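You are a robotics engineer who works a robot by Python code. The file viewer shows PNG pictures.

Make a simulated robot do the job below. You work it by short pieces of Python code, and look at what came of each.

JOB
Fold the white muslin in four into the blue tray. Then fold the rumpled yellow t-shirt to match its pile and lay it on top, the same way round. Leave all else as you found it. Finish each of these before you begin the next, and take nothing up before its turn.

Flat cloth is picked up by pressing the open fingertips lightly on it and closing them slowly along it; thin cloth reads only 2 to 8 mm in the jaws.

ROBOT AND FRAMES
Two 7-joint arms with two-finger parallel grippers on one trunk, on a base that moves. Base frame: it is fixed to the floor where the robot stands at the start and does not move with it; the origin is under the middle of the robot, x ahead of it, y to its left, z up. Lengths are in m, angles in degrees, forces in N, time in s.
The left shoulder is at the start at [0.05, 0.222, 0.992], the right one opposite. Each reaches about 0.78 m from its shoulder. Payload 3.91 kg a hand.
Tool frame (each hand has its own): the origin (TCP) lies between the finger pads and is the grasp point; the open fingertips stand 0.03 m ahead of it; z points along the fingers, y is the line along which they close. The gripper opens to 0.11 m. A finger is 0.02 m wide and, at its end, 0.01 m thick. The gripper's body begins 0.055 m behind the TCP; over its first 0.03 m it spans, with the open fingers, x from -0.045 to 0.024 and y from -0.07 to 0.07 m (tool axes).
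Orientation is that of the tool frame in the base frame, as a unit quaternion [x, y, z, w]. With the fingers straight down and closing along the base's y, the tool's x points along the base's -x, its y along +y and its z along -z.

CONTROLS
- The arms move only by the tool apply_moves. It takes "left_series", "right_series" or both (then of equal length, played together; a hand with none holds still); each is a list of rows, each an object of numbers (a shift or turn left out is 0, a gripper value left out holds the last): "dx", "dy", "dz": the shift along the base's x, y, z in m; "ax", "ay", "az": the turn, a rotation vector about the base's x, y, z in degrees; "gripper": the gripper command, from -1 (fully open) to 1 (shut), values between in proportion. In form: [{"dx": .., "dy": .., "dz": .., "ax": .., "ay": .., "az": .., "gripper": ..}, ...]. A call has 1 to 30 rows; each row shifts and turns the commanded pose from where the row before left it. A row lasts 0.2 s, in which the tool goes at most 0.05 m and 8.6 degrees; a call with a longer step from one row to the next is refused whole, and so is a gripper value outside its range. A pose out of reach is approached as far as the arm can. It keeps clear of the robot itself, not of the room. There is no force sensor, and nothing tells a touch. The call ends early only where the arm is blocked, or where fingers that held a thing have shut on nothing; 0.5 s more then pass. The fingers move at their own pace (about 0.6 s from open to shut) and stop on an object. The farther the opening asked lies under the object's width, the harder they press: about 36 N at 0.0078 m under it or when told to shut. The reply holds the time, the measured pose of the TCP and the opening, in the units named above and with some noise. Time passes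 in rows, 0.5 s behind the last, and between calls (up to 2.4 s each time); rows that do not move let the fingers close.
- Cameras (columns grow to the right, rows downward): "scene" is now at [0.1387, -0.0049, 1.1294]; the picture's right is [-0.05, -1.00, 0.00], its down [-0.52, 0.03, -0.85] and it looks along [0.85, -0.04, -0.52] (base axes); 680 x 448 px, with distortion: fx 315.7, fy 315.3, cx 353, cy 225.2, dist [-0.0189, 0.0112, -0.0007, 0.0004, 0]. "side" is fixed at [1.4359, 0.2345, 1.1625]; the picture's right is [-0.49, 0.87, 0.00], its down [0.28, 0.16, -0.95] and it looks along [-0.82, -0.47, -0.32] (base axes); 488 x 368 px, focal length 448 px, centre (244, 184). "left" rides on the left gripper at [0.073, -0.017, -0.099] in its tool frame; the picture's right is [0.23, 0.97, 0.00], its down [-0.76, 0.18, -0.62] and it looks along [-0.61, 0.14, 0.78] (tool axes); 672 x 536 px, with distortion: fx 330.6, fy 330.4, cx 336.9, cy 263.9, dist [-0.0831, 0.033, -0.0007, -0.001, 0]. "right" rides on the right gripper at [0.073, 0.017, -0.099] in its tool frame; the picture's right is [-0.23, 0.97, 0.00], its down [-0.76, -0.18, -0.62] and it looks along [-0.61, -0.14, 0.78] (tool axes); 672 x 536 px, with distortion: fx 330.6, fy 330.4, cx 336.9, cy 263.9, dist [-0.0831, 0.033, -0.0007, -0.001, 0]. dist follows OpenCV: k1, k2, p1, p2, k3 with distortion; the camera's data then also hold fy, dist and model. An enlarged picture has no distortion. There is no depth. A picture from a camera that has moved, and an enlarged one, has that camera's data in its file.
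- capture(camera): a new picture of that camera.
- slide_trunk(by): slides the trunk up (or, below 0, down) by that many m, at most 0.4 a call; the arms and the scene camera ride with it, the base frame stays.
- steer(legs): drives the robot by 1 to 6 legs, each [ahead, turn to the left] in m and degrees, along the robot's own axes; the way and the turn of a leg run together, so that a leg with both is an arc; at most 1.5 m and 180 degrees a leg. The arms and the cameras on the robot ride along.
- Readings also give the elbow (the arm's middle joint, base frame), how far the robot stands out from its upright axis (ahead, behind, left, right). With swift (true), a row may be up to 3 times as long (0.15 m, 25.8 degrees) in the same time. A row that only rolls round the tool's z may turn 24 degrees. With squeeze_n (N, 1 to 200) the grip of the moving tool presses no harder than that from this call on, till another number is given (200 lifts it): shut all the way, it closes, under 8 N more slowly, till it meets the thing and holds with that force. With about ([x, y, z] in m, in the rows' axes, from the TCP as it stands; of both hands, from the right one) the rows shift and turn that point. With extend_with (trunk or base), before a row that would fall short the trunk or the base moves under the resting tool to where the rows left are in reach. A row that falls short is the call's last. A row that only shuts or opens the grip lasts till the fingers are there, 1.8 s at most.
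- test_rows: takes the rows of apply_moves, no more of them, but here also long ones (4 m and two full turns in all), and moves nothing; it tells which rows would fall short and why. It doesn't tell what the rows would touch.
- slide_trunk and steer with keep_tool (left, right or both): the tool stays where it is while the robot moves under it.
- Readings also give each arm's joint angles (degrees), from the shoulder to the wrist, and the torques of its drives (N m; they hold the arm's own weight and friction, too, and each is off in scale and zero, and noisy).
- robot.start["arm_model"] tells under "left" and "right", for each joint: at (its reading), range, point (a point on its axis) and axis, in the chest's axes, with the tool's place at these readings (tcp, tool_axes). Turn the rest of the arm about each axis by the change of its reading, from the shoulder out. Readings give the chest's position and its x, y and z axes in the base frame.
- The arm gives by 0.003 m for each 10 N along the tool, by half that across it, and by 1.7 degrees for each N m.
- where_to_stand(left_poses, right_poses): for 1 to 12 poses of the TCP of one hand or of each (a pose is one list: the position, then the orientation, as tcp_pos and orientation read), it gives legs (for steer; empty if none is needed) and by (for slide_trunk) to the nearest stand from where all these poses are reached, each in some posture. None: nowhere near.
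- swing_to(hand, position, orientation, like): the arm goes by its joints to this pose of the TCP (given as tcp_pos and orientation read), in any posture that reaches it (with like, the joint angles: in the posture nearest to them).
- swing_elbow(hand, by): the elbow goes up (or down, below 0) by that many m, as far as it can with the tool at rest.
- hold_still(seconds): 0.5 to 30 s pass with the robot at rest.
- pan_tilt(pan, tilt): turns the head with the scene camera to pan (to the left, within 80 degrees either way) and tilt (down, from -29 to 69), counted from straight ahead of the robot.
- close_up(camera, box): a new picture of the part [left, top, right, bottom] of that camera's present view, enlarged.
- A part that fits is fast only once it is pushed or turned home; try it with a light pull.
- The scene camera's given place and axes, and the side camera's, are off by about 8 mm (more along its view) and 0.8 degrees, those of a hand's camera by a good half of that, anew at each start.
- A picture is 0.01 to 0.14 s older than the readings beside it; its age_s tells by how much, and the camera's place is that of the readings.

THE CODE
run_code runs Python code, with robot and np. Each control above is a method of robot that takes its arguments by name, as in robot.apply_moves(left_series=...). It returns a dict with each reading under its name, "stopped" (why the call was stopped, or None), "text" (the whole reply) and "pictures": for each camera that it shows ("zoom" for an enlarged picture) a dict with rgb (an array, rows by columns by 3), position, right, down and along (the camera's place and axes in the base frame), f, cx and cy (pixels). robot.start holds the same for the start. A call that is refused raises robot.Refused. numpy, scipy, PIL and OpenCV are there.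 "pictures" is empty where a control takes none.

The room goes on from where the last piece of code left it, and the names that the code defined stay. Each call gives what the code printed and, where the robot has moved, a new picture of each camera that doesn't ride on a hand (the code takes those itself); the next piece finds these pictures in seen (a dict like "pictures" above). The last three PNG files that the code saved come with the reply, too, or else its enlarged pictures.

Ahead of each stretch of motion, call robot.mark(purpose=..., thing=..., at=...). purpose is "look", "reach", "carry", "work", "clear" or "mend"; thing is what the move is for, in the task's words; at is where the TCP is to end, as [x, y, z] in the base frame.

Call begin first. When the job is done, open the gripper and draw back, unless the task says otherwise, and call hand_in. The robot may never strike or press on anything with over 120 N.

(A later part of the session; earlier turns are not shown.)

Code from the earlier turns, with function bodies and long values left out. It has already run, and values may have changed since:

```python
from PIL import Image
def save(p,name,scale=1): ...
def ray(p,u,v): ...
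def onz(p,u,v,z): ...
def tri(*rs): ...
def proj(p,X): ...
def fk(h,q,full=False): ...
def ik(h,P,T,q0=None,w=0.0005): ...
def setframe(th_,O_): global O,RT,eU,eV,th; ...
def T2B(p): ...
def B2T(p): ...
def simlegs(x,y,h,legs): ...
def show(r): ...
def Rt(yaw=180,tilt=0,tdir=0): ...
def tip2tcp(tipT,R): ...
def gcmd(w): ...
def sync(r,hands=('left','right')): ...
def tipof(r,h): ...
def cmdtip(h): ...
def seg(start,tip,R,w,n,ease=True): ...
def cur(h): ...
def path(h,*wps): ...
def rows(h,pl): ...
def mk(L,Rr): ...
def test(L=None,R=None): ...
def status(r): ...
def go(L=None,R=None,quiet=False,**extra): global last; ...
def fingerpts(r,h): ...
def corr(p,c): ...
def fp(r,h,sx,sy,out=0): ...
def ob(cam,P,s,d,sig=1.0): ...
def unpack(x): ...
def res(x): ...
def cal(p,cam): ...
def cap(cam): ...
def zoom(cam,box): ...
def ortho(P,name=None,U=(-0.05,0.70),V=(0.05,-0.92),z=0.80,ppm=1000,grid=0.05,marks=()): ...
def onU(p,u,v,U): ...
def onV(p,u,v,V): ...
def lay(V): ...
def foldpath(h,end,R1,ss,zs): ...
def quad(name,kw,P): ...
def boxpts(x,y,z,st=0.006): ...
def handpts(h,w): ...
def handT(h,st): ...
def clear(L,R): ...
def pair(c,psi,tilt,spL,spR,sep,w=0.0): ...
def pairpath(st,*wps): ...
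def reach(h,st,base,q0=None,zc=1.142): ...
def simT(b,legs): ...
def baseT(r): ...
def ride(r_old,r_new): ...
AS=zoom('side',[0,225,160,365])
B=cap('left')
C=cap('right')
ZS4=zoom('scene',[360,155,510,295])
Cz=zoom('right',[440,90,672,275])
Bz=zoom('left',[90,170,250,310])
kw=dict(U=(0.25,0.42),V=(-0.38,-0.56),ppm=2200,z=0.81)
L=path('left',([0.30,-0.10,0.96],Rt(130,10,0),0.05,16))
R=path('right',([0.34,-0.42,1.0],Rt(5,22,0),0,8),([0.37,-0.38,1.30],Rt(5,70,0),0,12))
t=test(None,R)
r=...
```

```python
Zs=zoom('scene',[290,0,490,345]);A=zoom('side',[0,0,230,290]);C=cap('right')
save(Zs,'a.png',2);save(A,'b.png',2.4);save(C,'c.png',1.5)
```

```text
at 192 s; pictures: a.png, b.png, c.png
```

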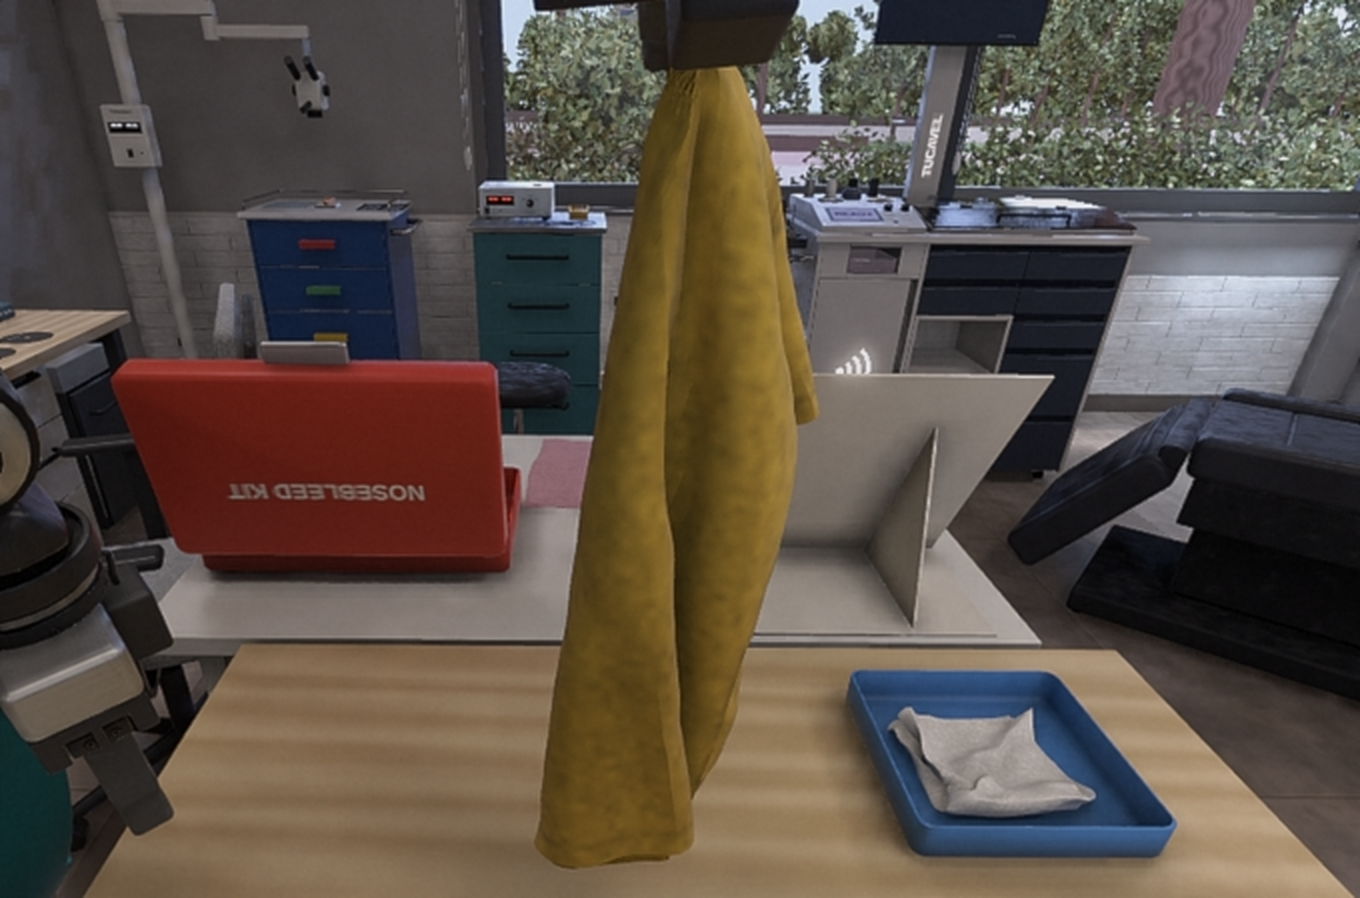

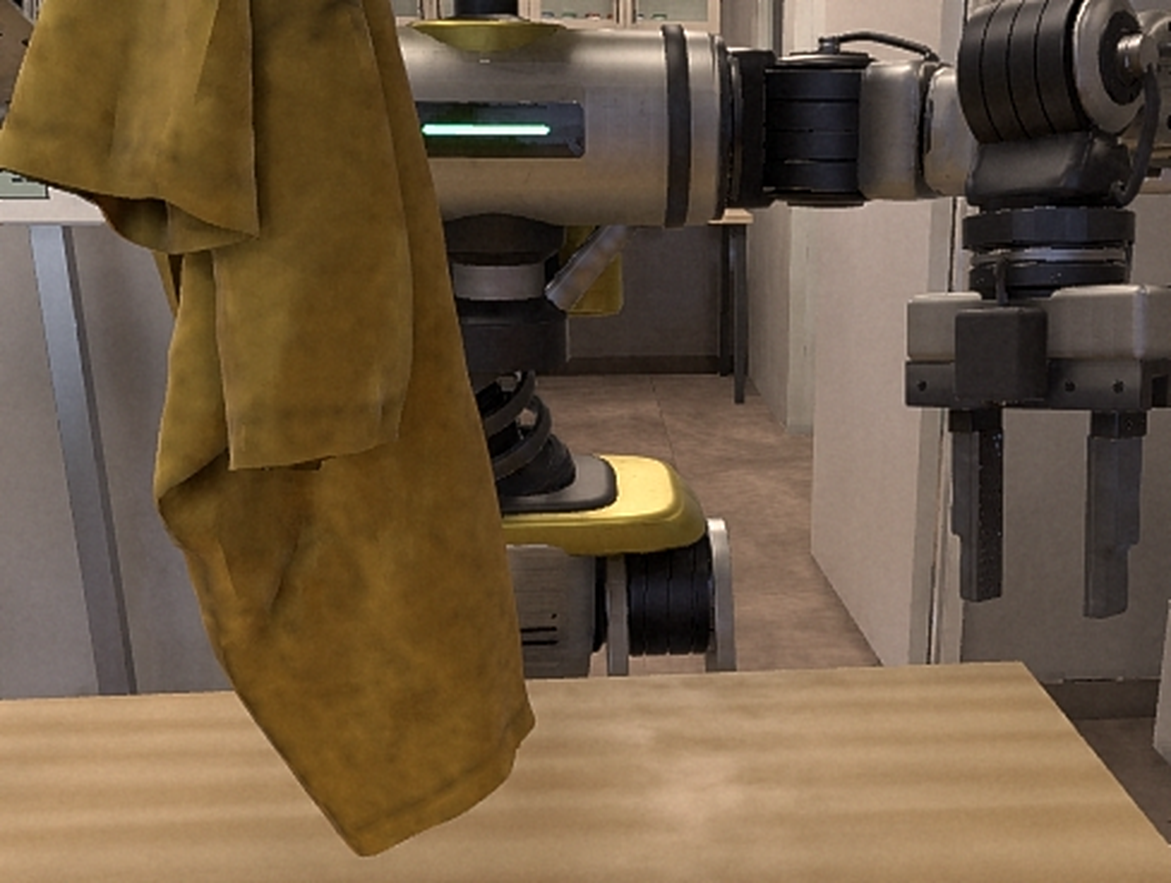

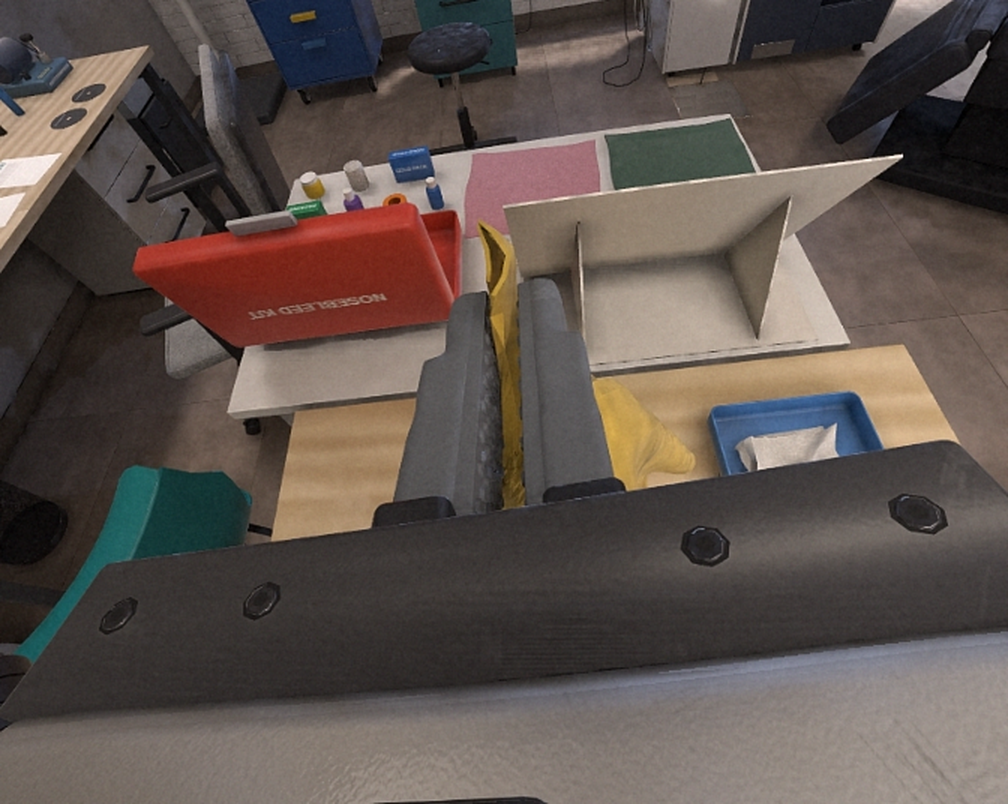

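```python
robot.mark(purpose='work',thing='yellow t-shirt',at=list(map(float,T2B([0.30,-0.42,1.26]))))
R=path('right',([0.30,-0.39,1.25],Rt(85,72,80),0,13))
t=test(None,R)
if 'every row' in t['text']:
    r=go(None,R)
    r=robot.hold_still(seconds=1);last=r
    Zs=zoom('scene',[250,30,520,400]);A=zoom('side',[0,0,230,290])
    save(Zs,'a.png',2);save(A,'b.png',2.4)
```

```text
right_series 13 max step 0.0081 7.9
every row is in reach
t 194.6 stopped None
left tip [ 0.3001 -0.0999  0.9605] err [0.1 0.1 0.5] ang 0.3 gap 0.0499 q [90.9, 54.9, -85.3, 106.5, 84.2, -89.0, 0.9] tau [7.75, -0.24, 5.4, -0.55, 0.08, 0.1, 0.09]
right tip [ 0.3    -0.3897  1.2502] err [0.  0.3 0.2] ang 0.28 gap 0.0064 q [92.1, 47.8, -59.3, 96.9, -50.9, 56.8, -34.0] tau [12.09, -0.79, 5.83, -0.78, 0.37, -0.86, 0.09]
at 196 s; pictures: scene, side, a.png, b.png
```

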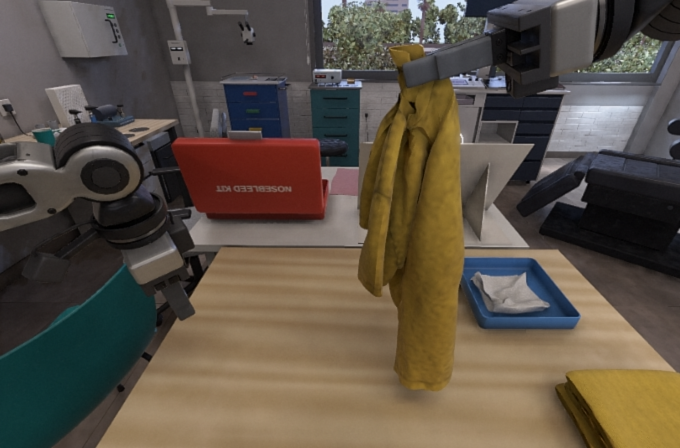

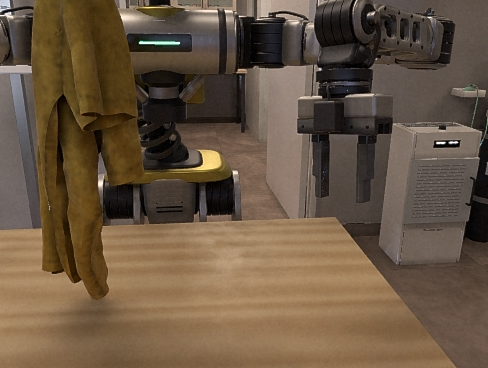

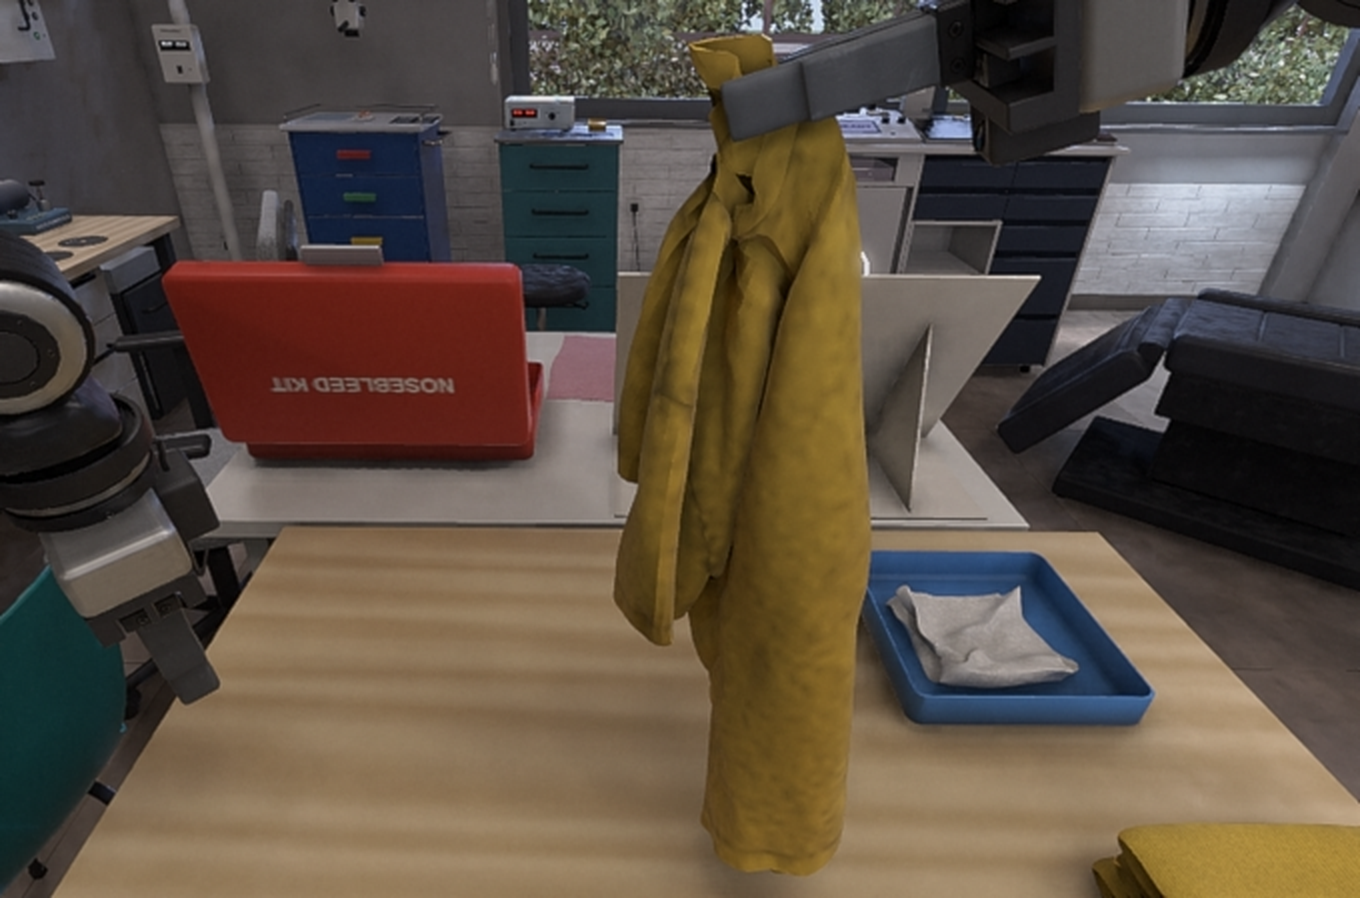

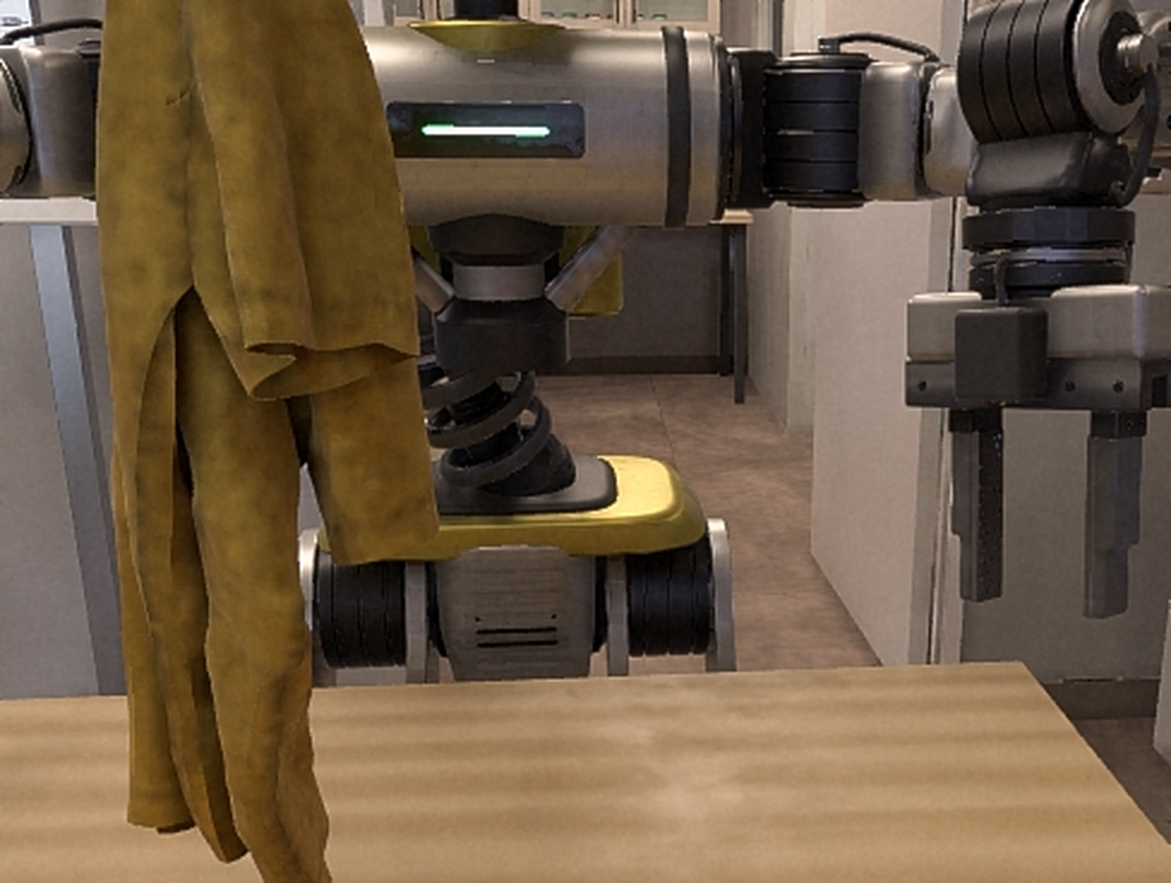

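```python
Z1_=zoom('scene',[370,35,470,165]);save(Z1_,'a.png',2)
Z2_=zoom('scene',[345,150,445,310]);save(Z2_,'b.png',2)
A2=zoom('side',[50,90,180,210]);save(A2,'c.png',2)
for n,(p,q) in dict(sleeveB1=((668,645),(345,563)),sleeveB2=((615,598),(440,533)),sleeveA=((620,478),(418,355)),sleeveA2=((620,478),(245,348))).items():
    x,e=tri(ray(Zs,p[0]/2,p[1]/2),ray(A,q[0]/2.4,q[1]/2.4));print(n,B2T(x),np.round(e,4))
```

```text
sleeveB1 [ 0.2884 -0.3855  0.9826] [0.0052 0.0052]
sleeveB2 [ 0.305  -0.3505  1.0005] [0.0004 0.0004]
sleeveA [ 0.3157 -0.3528  1.073 ] [0.0002 0.0002]
sleeveA2 [ 0.3389 -0.3806  1.0714] [0.0295 0.0295]
at 196 s; pictures: a.png, b.png, c.png
```

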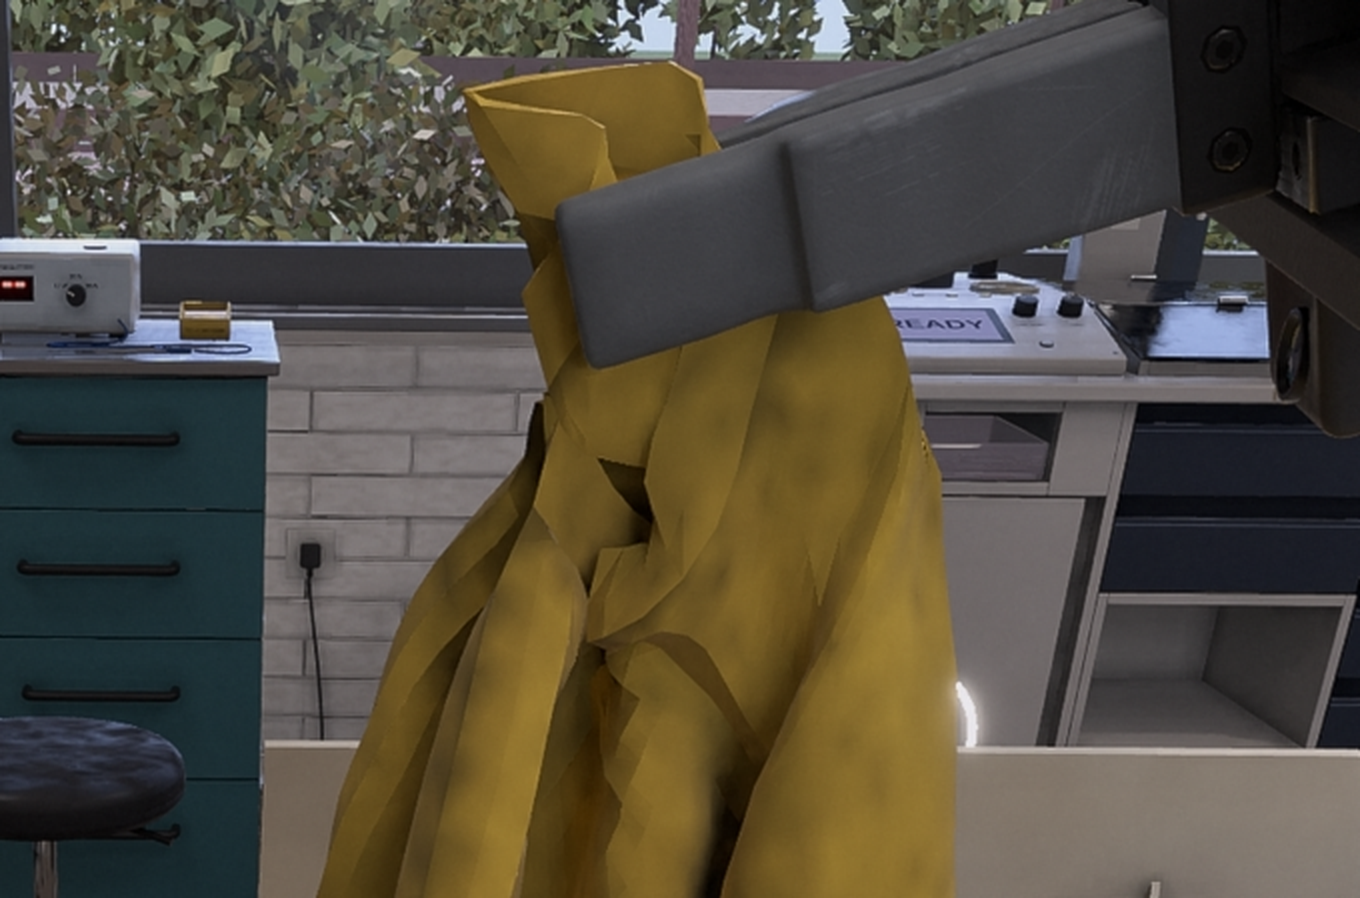

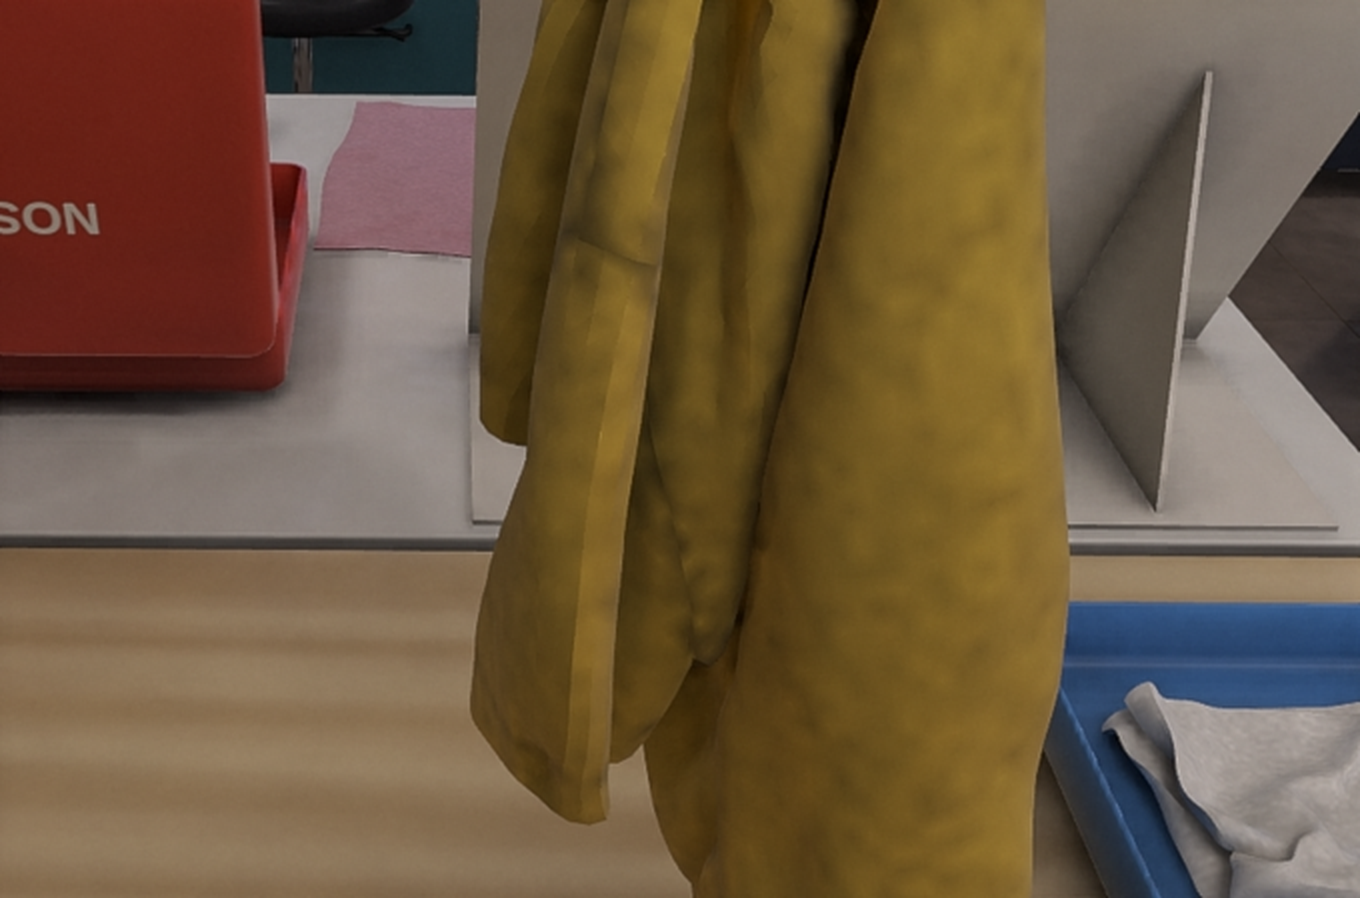

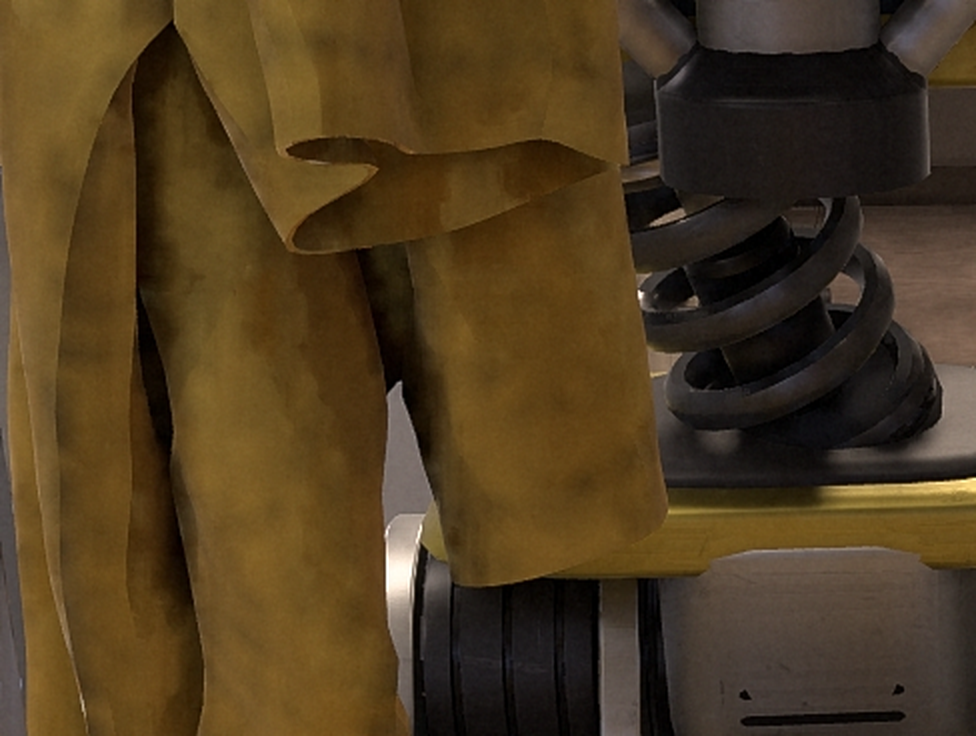

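```python
print(onU(Z2_,305,125,0.27),onU(Z2_,305,125,0.29))
robot.mark(purpose='reach',thing='yellow t-shirt',at=list(map(float,T2B([0.33,-0.365,1.12]))))
RL=Rt(160,80,-20)
L=path('left',([0.27,-0.335,1.115],RL,0.04,14))
R=path('right',([0.375,-0.39,1.25],Rt(80,72,75),0,10),(None,None,None,4))
print(clear(L,R));t=test(L,R)
if 'every row' in t['text']:
    r=go(L,R);r=robot.hold_still(seconds=1);last=r
    Zs=zoom('scene',[270,40,500,350]);B=cap('left');A=zoom('side',[0,0,230,290])
    save(Zs,'a.png',2);save(B,'b.png',1.6)
```

```text
[ 0.27   -0.3733  1.1401] [ 0.29   -0.3755  1.1308]
[246 244 244 245 240 232 221 213 208 200 185 172 163 156]
left_series 14 max step 0.0241 7.03
right_series 14 max step 0.0092 0.64
every row is in reach
t 199.3 stopped None
left tip [ 0.2702 -0.3351  1.1151] err [ 0.2 -0.1  0.1] ang 0.45 gap 0.0406 q [83.5, 30.9, -82.5, 141.4, 10.0, -90.9, 82.9] tau [7.05, 0.83, 4.61, -0.2, -0.78, 0.26, 0.05]
right tip [ 0.3754 -0.3904  1.2502] err [ 0.4 -0.4  0.2] ang 0.24 gap 0.0064 q [93.7, 40.0, -61.8, 81.2, -53.9, 58.1, -38.8] tau [13.62, -0.35, 5.92, 0.25, 0.46, -0.91, 0.1]
at 201 s; pictures: scene, side, a.png, b.png
```

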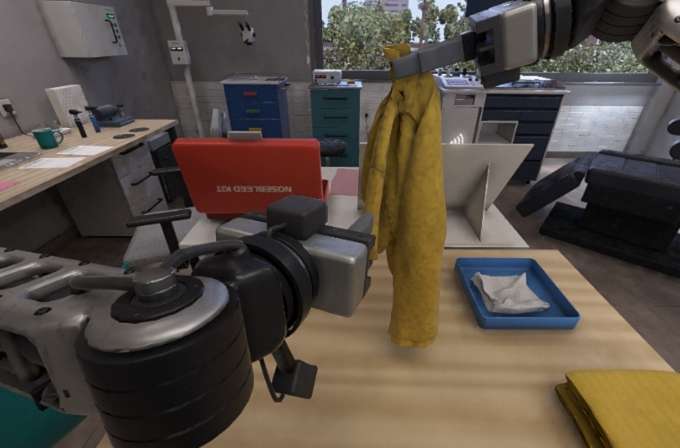

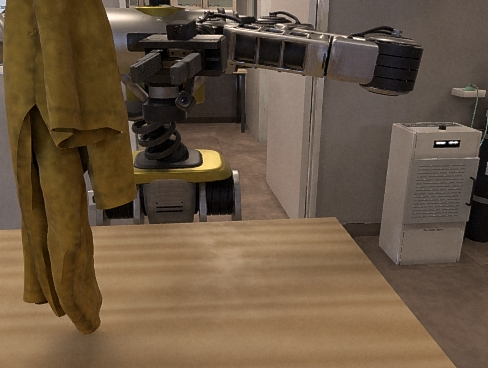

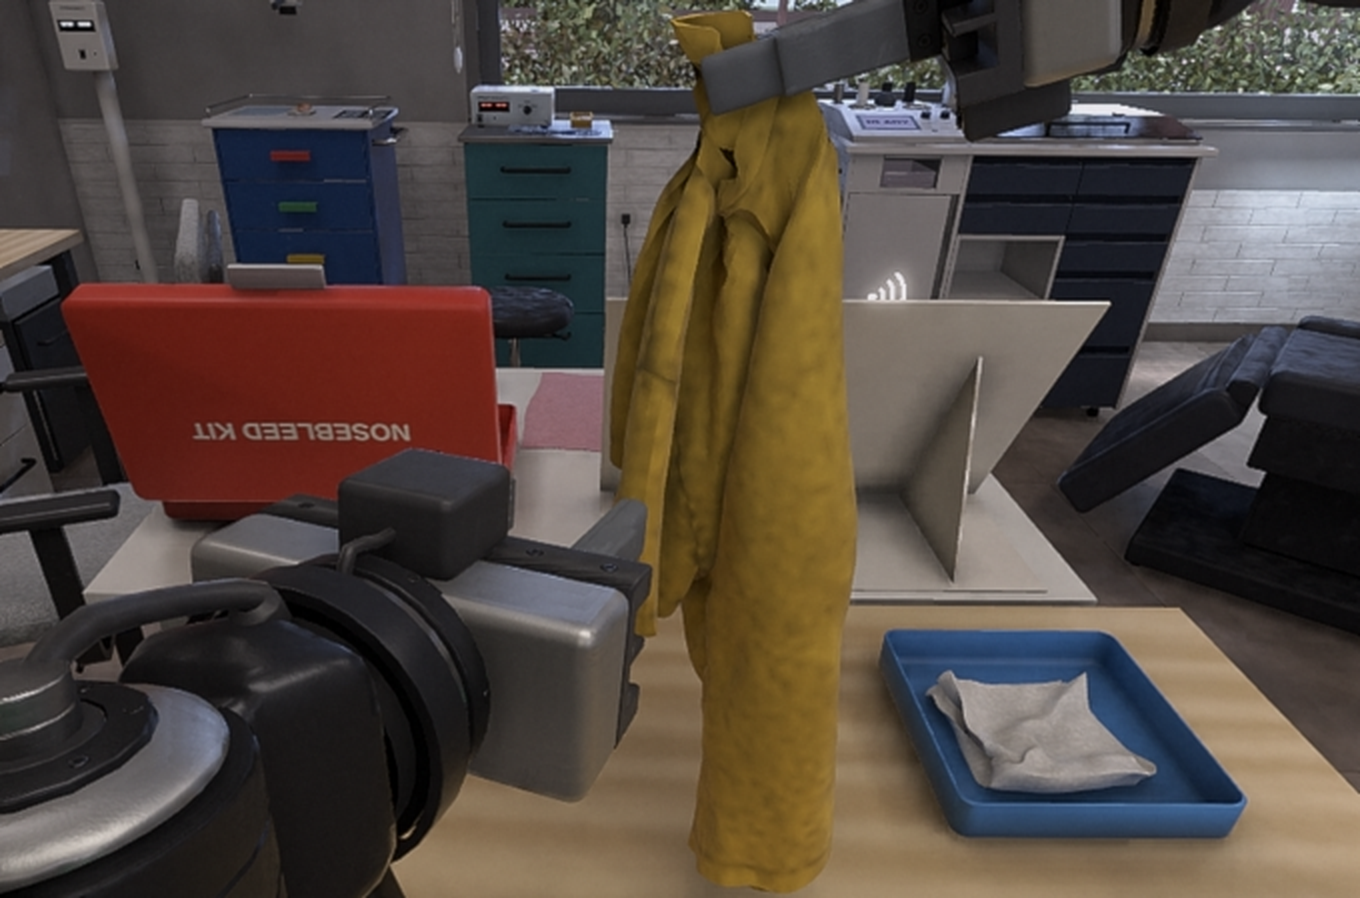

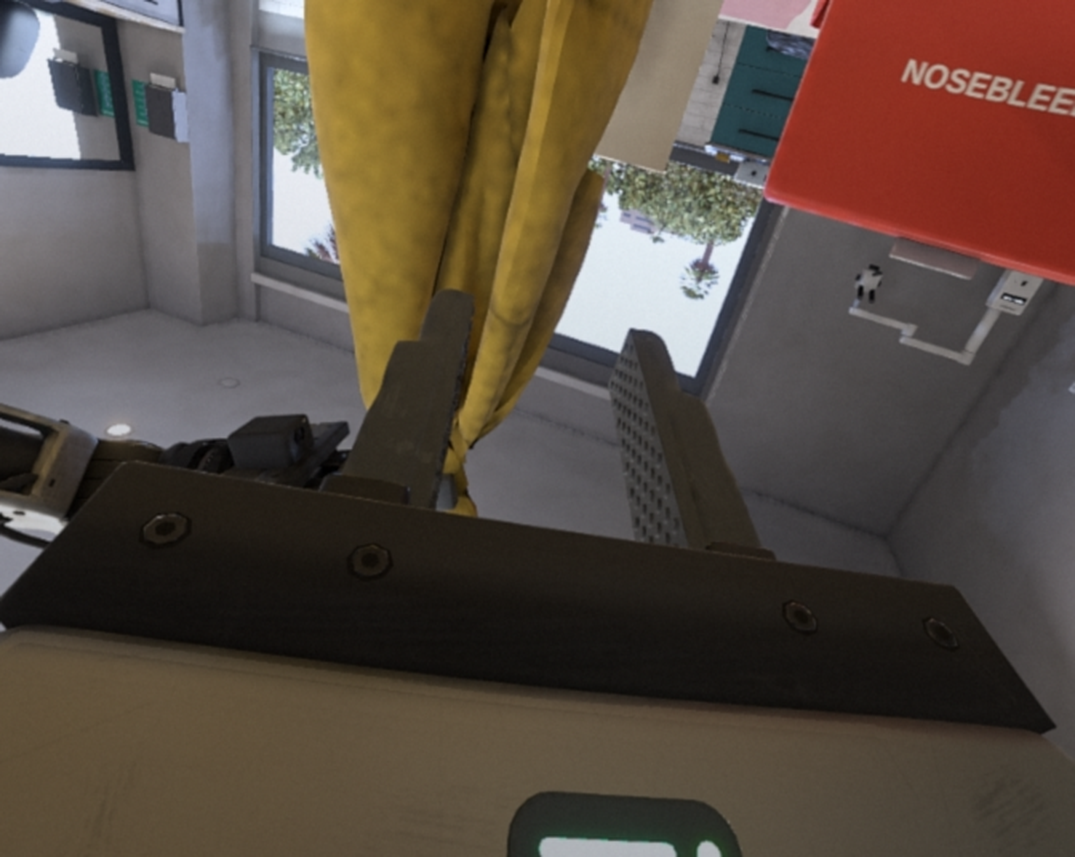

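```python
for n,(p,q) in dict(seam=((662,376),(497,321)),neck=((700,178),(468,440)),armpit=((703,575),(503,3))).items():
    x,e=tri(ray(Zs,p[0]/2,p[1]/2),ray(B,q[0]/1.6,q[1]/1.6));print(n,B2T(x),np.round(e,4))
Bz=zoom('left',[250,100,410,310]);save(Bz,'a.png',1.6)
```

```text
seam [ 0.348  -0.376   1.1384] [0.0008 0.0008]
neck [ 0.3723 -0.3887  1.216 ] [0.0001 0.0001]
armpit [ 0.3709 -0.4058  1.0192] [0.0021 0.0021]
at 201 s; pictures: a.png
```

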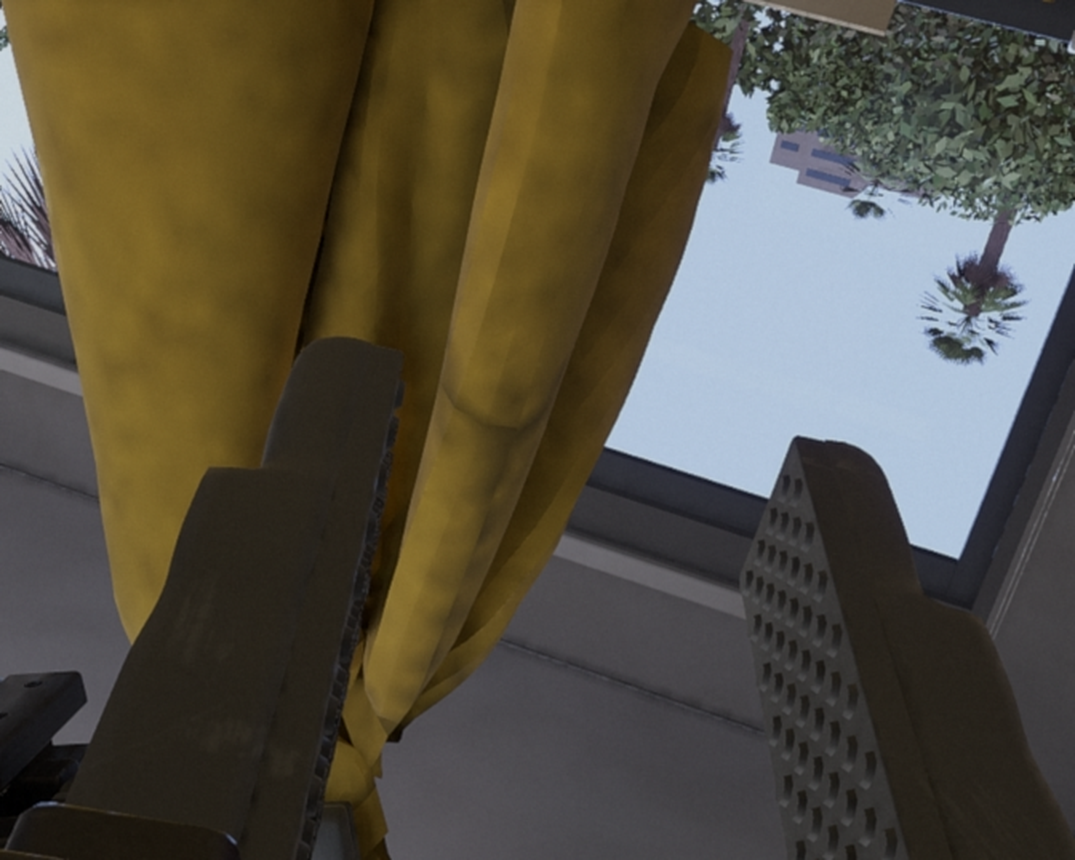

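```python
RL=Rt(170,80,-10)
L=path('left',([0.325,-0.367,1.148],RL,0.036,5),([0.368,-0.3755,1.141],RL,0.036,5))
print(clear(L,None));t=test(L,None)
if 'every row' in t['text']:
    r=go(L,None)
    Zs=zoom('scene',[320,100,450,230]);B=cap('left')
    save(Zs,'a.png',1.5);save(B,'b.png',1.6)
```

```text
[146 131 114 100  92  90  88  87  87  85]
left_series 10 max step 0.0186 2.55
every row is in reach
t 203.0 stopped None
left tip [ 0.3687 -0.3751  1.141 ] err [ 0.7  0.4 -0. ] ang 0.09 gap 0.0349 q [87.5, 17.1, -81.4, 114.6, 11.6, -88.7, 81.4] tau [7.81, 0.18, 5.41, 0.18, -0.93, 0.21, 0.12]
right tip [ 0.3753 -0.3903  1.2502] err [ 0.3 -0.3  0.2] ang 0.12 gap 0.0064 q [94.1, 40.2, -62.7, 81.4, -53.2, 57.6, -39.2] tau [13.4, -0.04, 5.92, 0.17, 0.46, -0.88, 0.09]
at 203 s; pictures: scene, side, a.png, b.png
```

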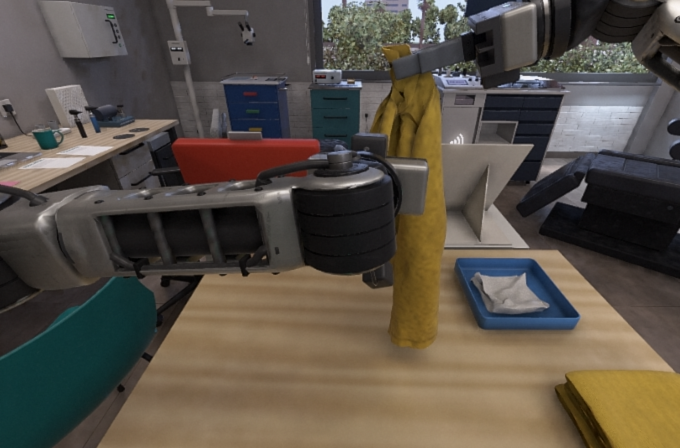

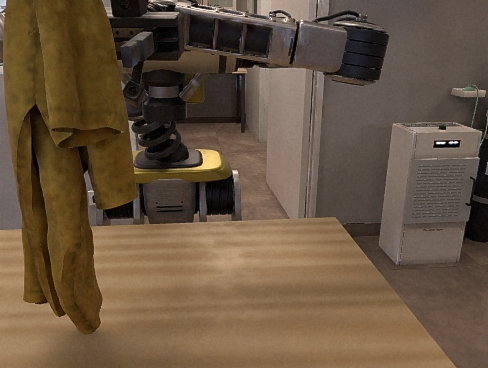

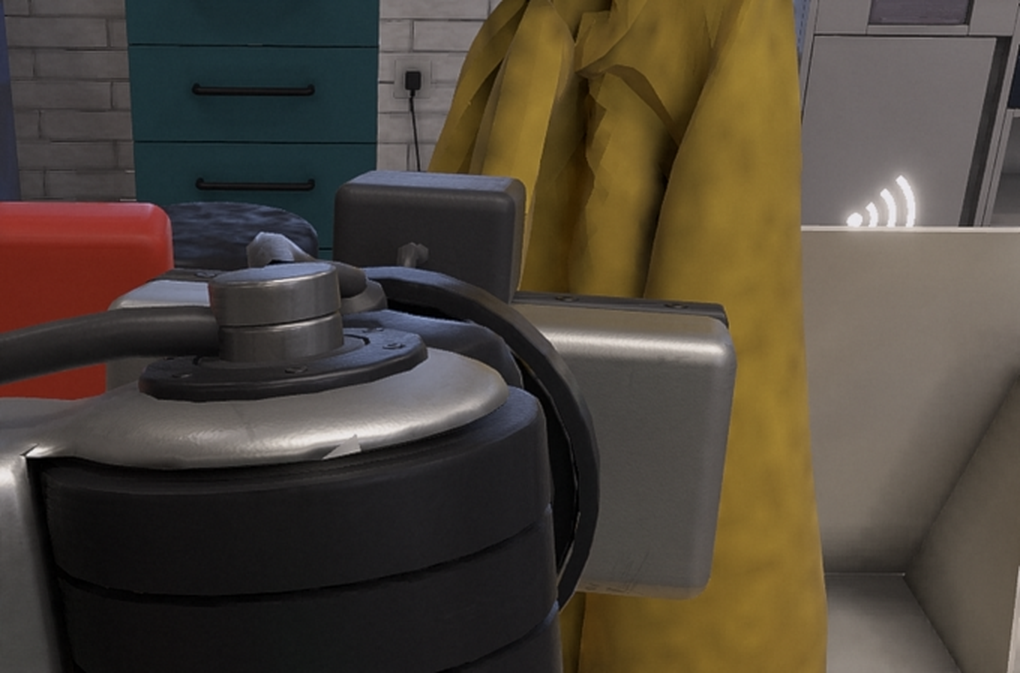

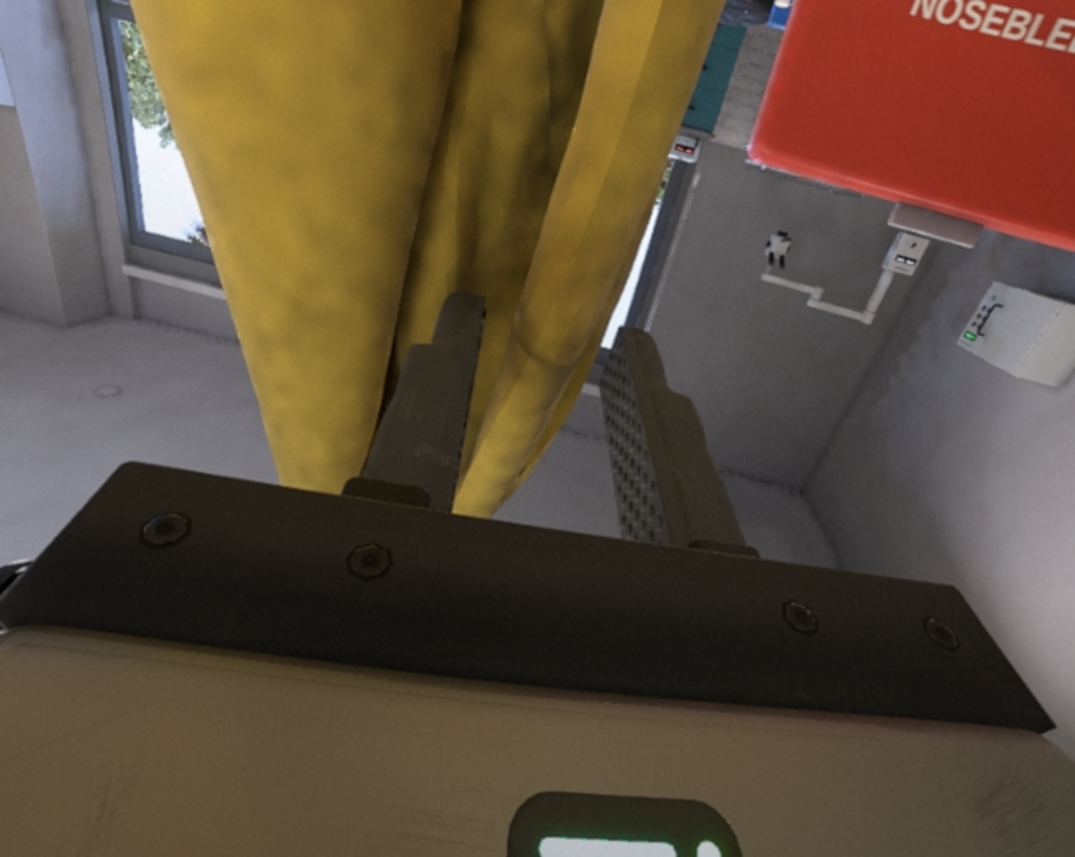

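```python
L=path('left',(None,None,0.0,3,False),(None,None,0.0,1))
r=go(L,None)
robot.mark(purpose='work',thing='yellow t-shirt',at=list(map(float,T2B([0.34,-0.27,1.29]))))
RL=Rt(90,60,290)
L=path('left',([0.355,-0.31,1.19],None,0,1),([0.34,-0.285,1.27],RL,0,1))
L=path('left',([0.34,-0.28,1.27],RL,0,14))
R=path('right',([0.35,-0.405,1.26],Rt(85,70,80),0,14))
print([round(np.linalg.norm(l[0]-r_[0]),3) for l,r_ in zip(L,R)])
print(clear(L,R));t=test(L,R)
```

```text
t 209.2 stopped None
left tip [ 0.3679 -0.3751  1.1408] err [-0.1  0.4 -0.2] ang 0.16 gap 0.0029 q [87.5, 17.0, -81.3, 114.8, 11.5, -88.8, 81.4] tau [8.35, 0.43, 5.36, -0.05, -0.91, 0.19, 0.15]
right tip [ 0.3755 -0.3904  1.2501] err [ 0.5 -0.4  0.1] ang 0.12 gap 0.0064 q [94.1, 40.2, -62.7, 81.3, -53.2, 57.7, -39.2] tau [13.89, -0.46, 6.08, 0.08, 0.49, -0.86, 0.09]
[np.float64(0.106), np.float64(0.101), np.float64(0.096), np.float64(0.091), np.float64(0.087), np.float64(0.085), np.float64(0.086), np.float64(0.089), np.float64(0.094), np.float64(0.101), np.float64(0.108), np.float64(0.115), np.float64(0.121), np.float64(0.126)]
[ 82  78  73  69  66  65  68  74  80  87  94 101 108 113]
left_series 14 max step 0.0166 6.56
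right_series 14 max step 0.0027 0.49
every row is in reach
at 209 s; pictures: scene, side
```

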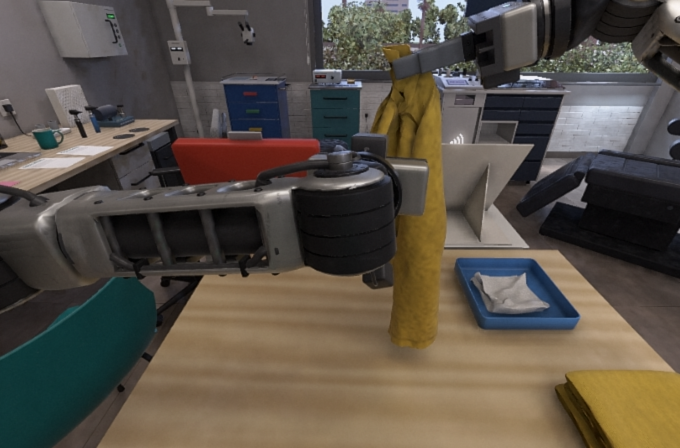

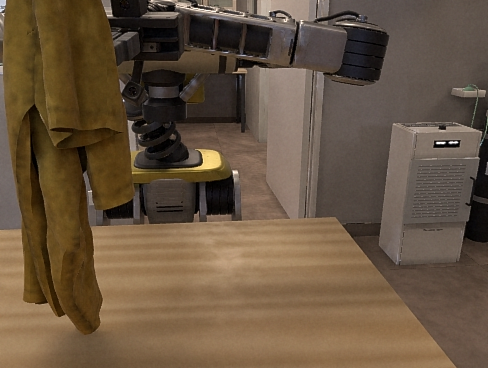

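```python
L=path('left',([0.34,-0.29,1.27],RL,0,14))
R=path('right',([0.35,-0.402,1.26],Rt(85,70,80),0,14))
t=test(L,R)
if 'every row' in t['text']:
    r=go(L,R);r=robot.hold_still(seconds=0.5);last=r
    Zs=zoom('scene',[230,20,500,360]);A=zoom('side',[0,0,250,330]);Zn=zoom('scene',[290,30,450,150])
    save(Zs,'a.png',2);save(A,'b.png',2.2);save(Zn,'c.png',1.6)
```

```text
left_series 14 max step 0.0161 6.56
right_series 14 max step 0.0025 0.49
every row is in reach
t 212.6 stopped None
left tip [ 0.3403 -0.2902  1.2698] err [ 0.3 -0.2 -0.2] ang 0.21 gap 0.0029 q [103.4, 40.0, -63.7, 85.5, 117.3, -67.6, -36.9] tau [8.8, 0.83, 5.25, -1.57, 0.49, 0.95, 0.04]
right tip [ 0.3499 -0.4017  1.2601] err [-0.1  0.3  0.1] ang 0.49 gap 0.0064 q [95.3, 41.5, -60.8, 81.4, -50.0, 64.2, -40.7] tau [13.1, 0.63, 5.49, -0.51, 0.23, -0.63, 0.08]
at 214 s; pictures: scene, side, a.png, b.png, c.png
```

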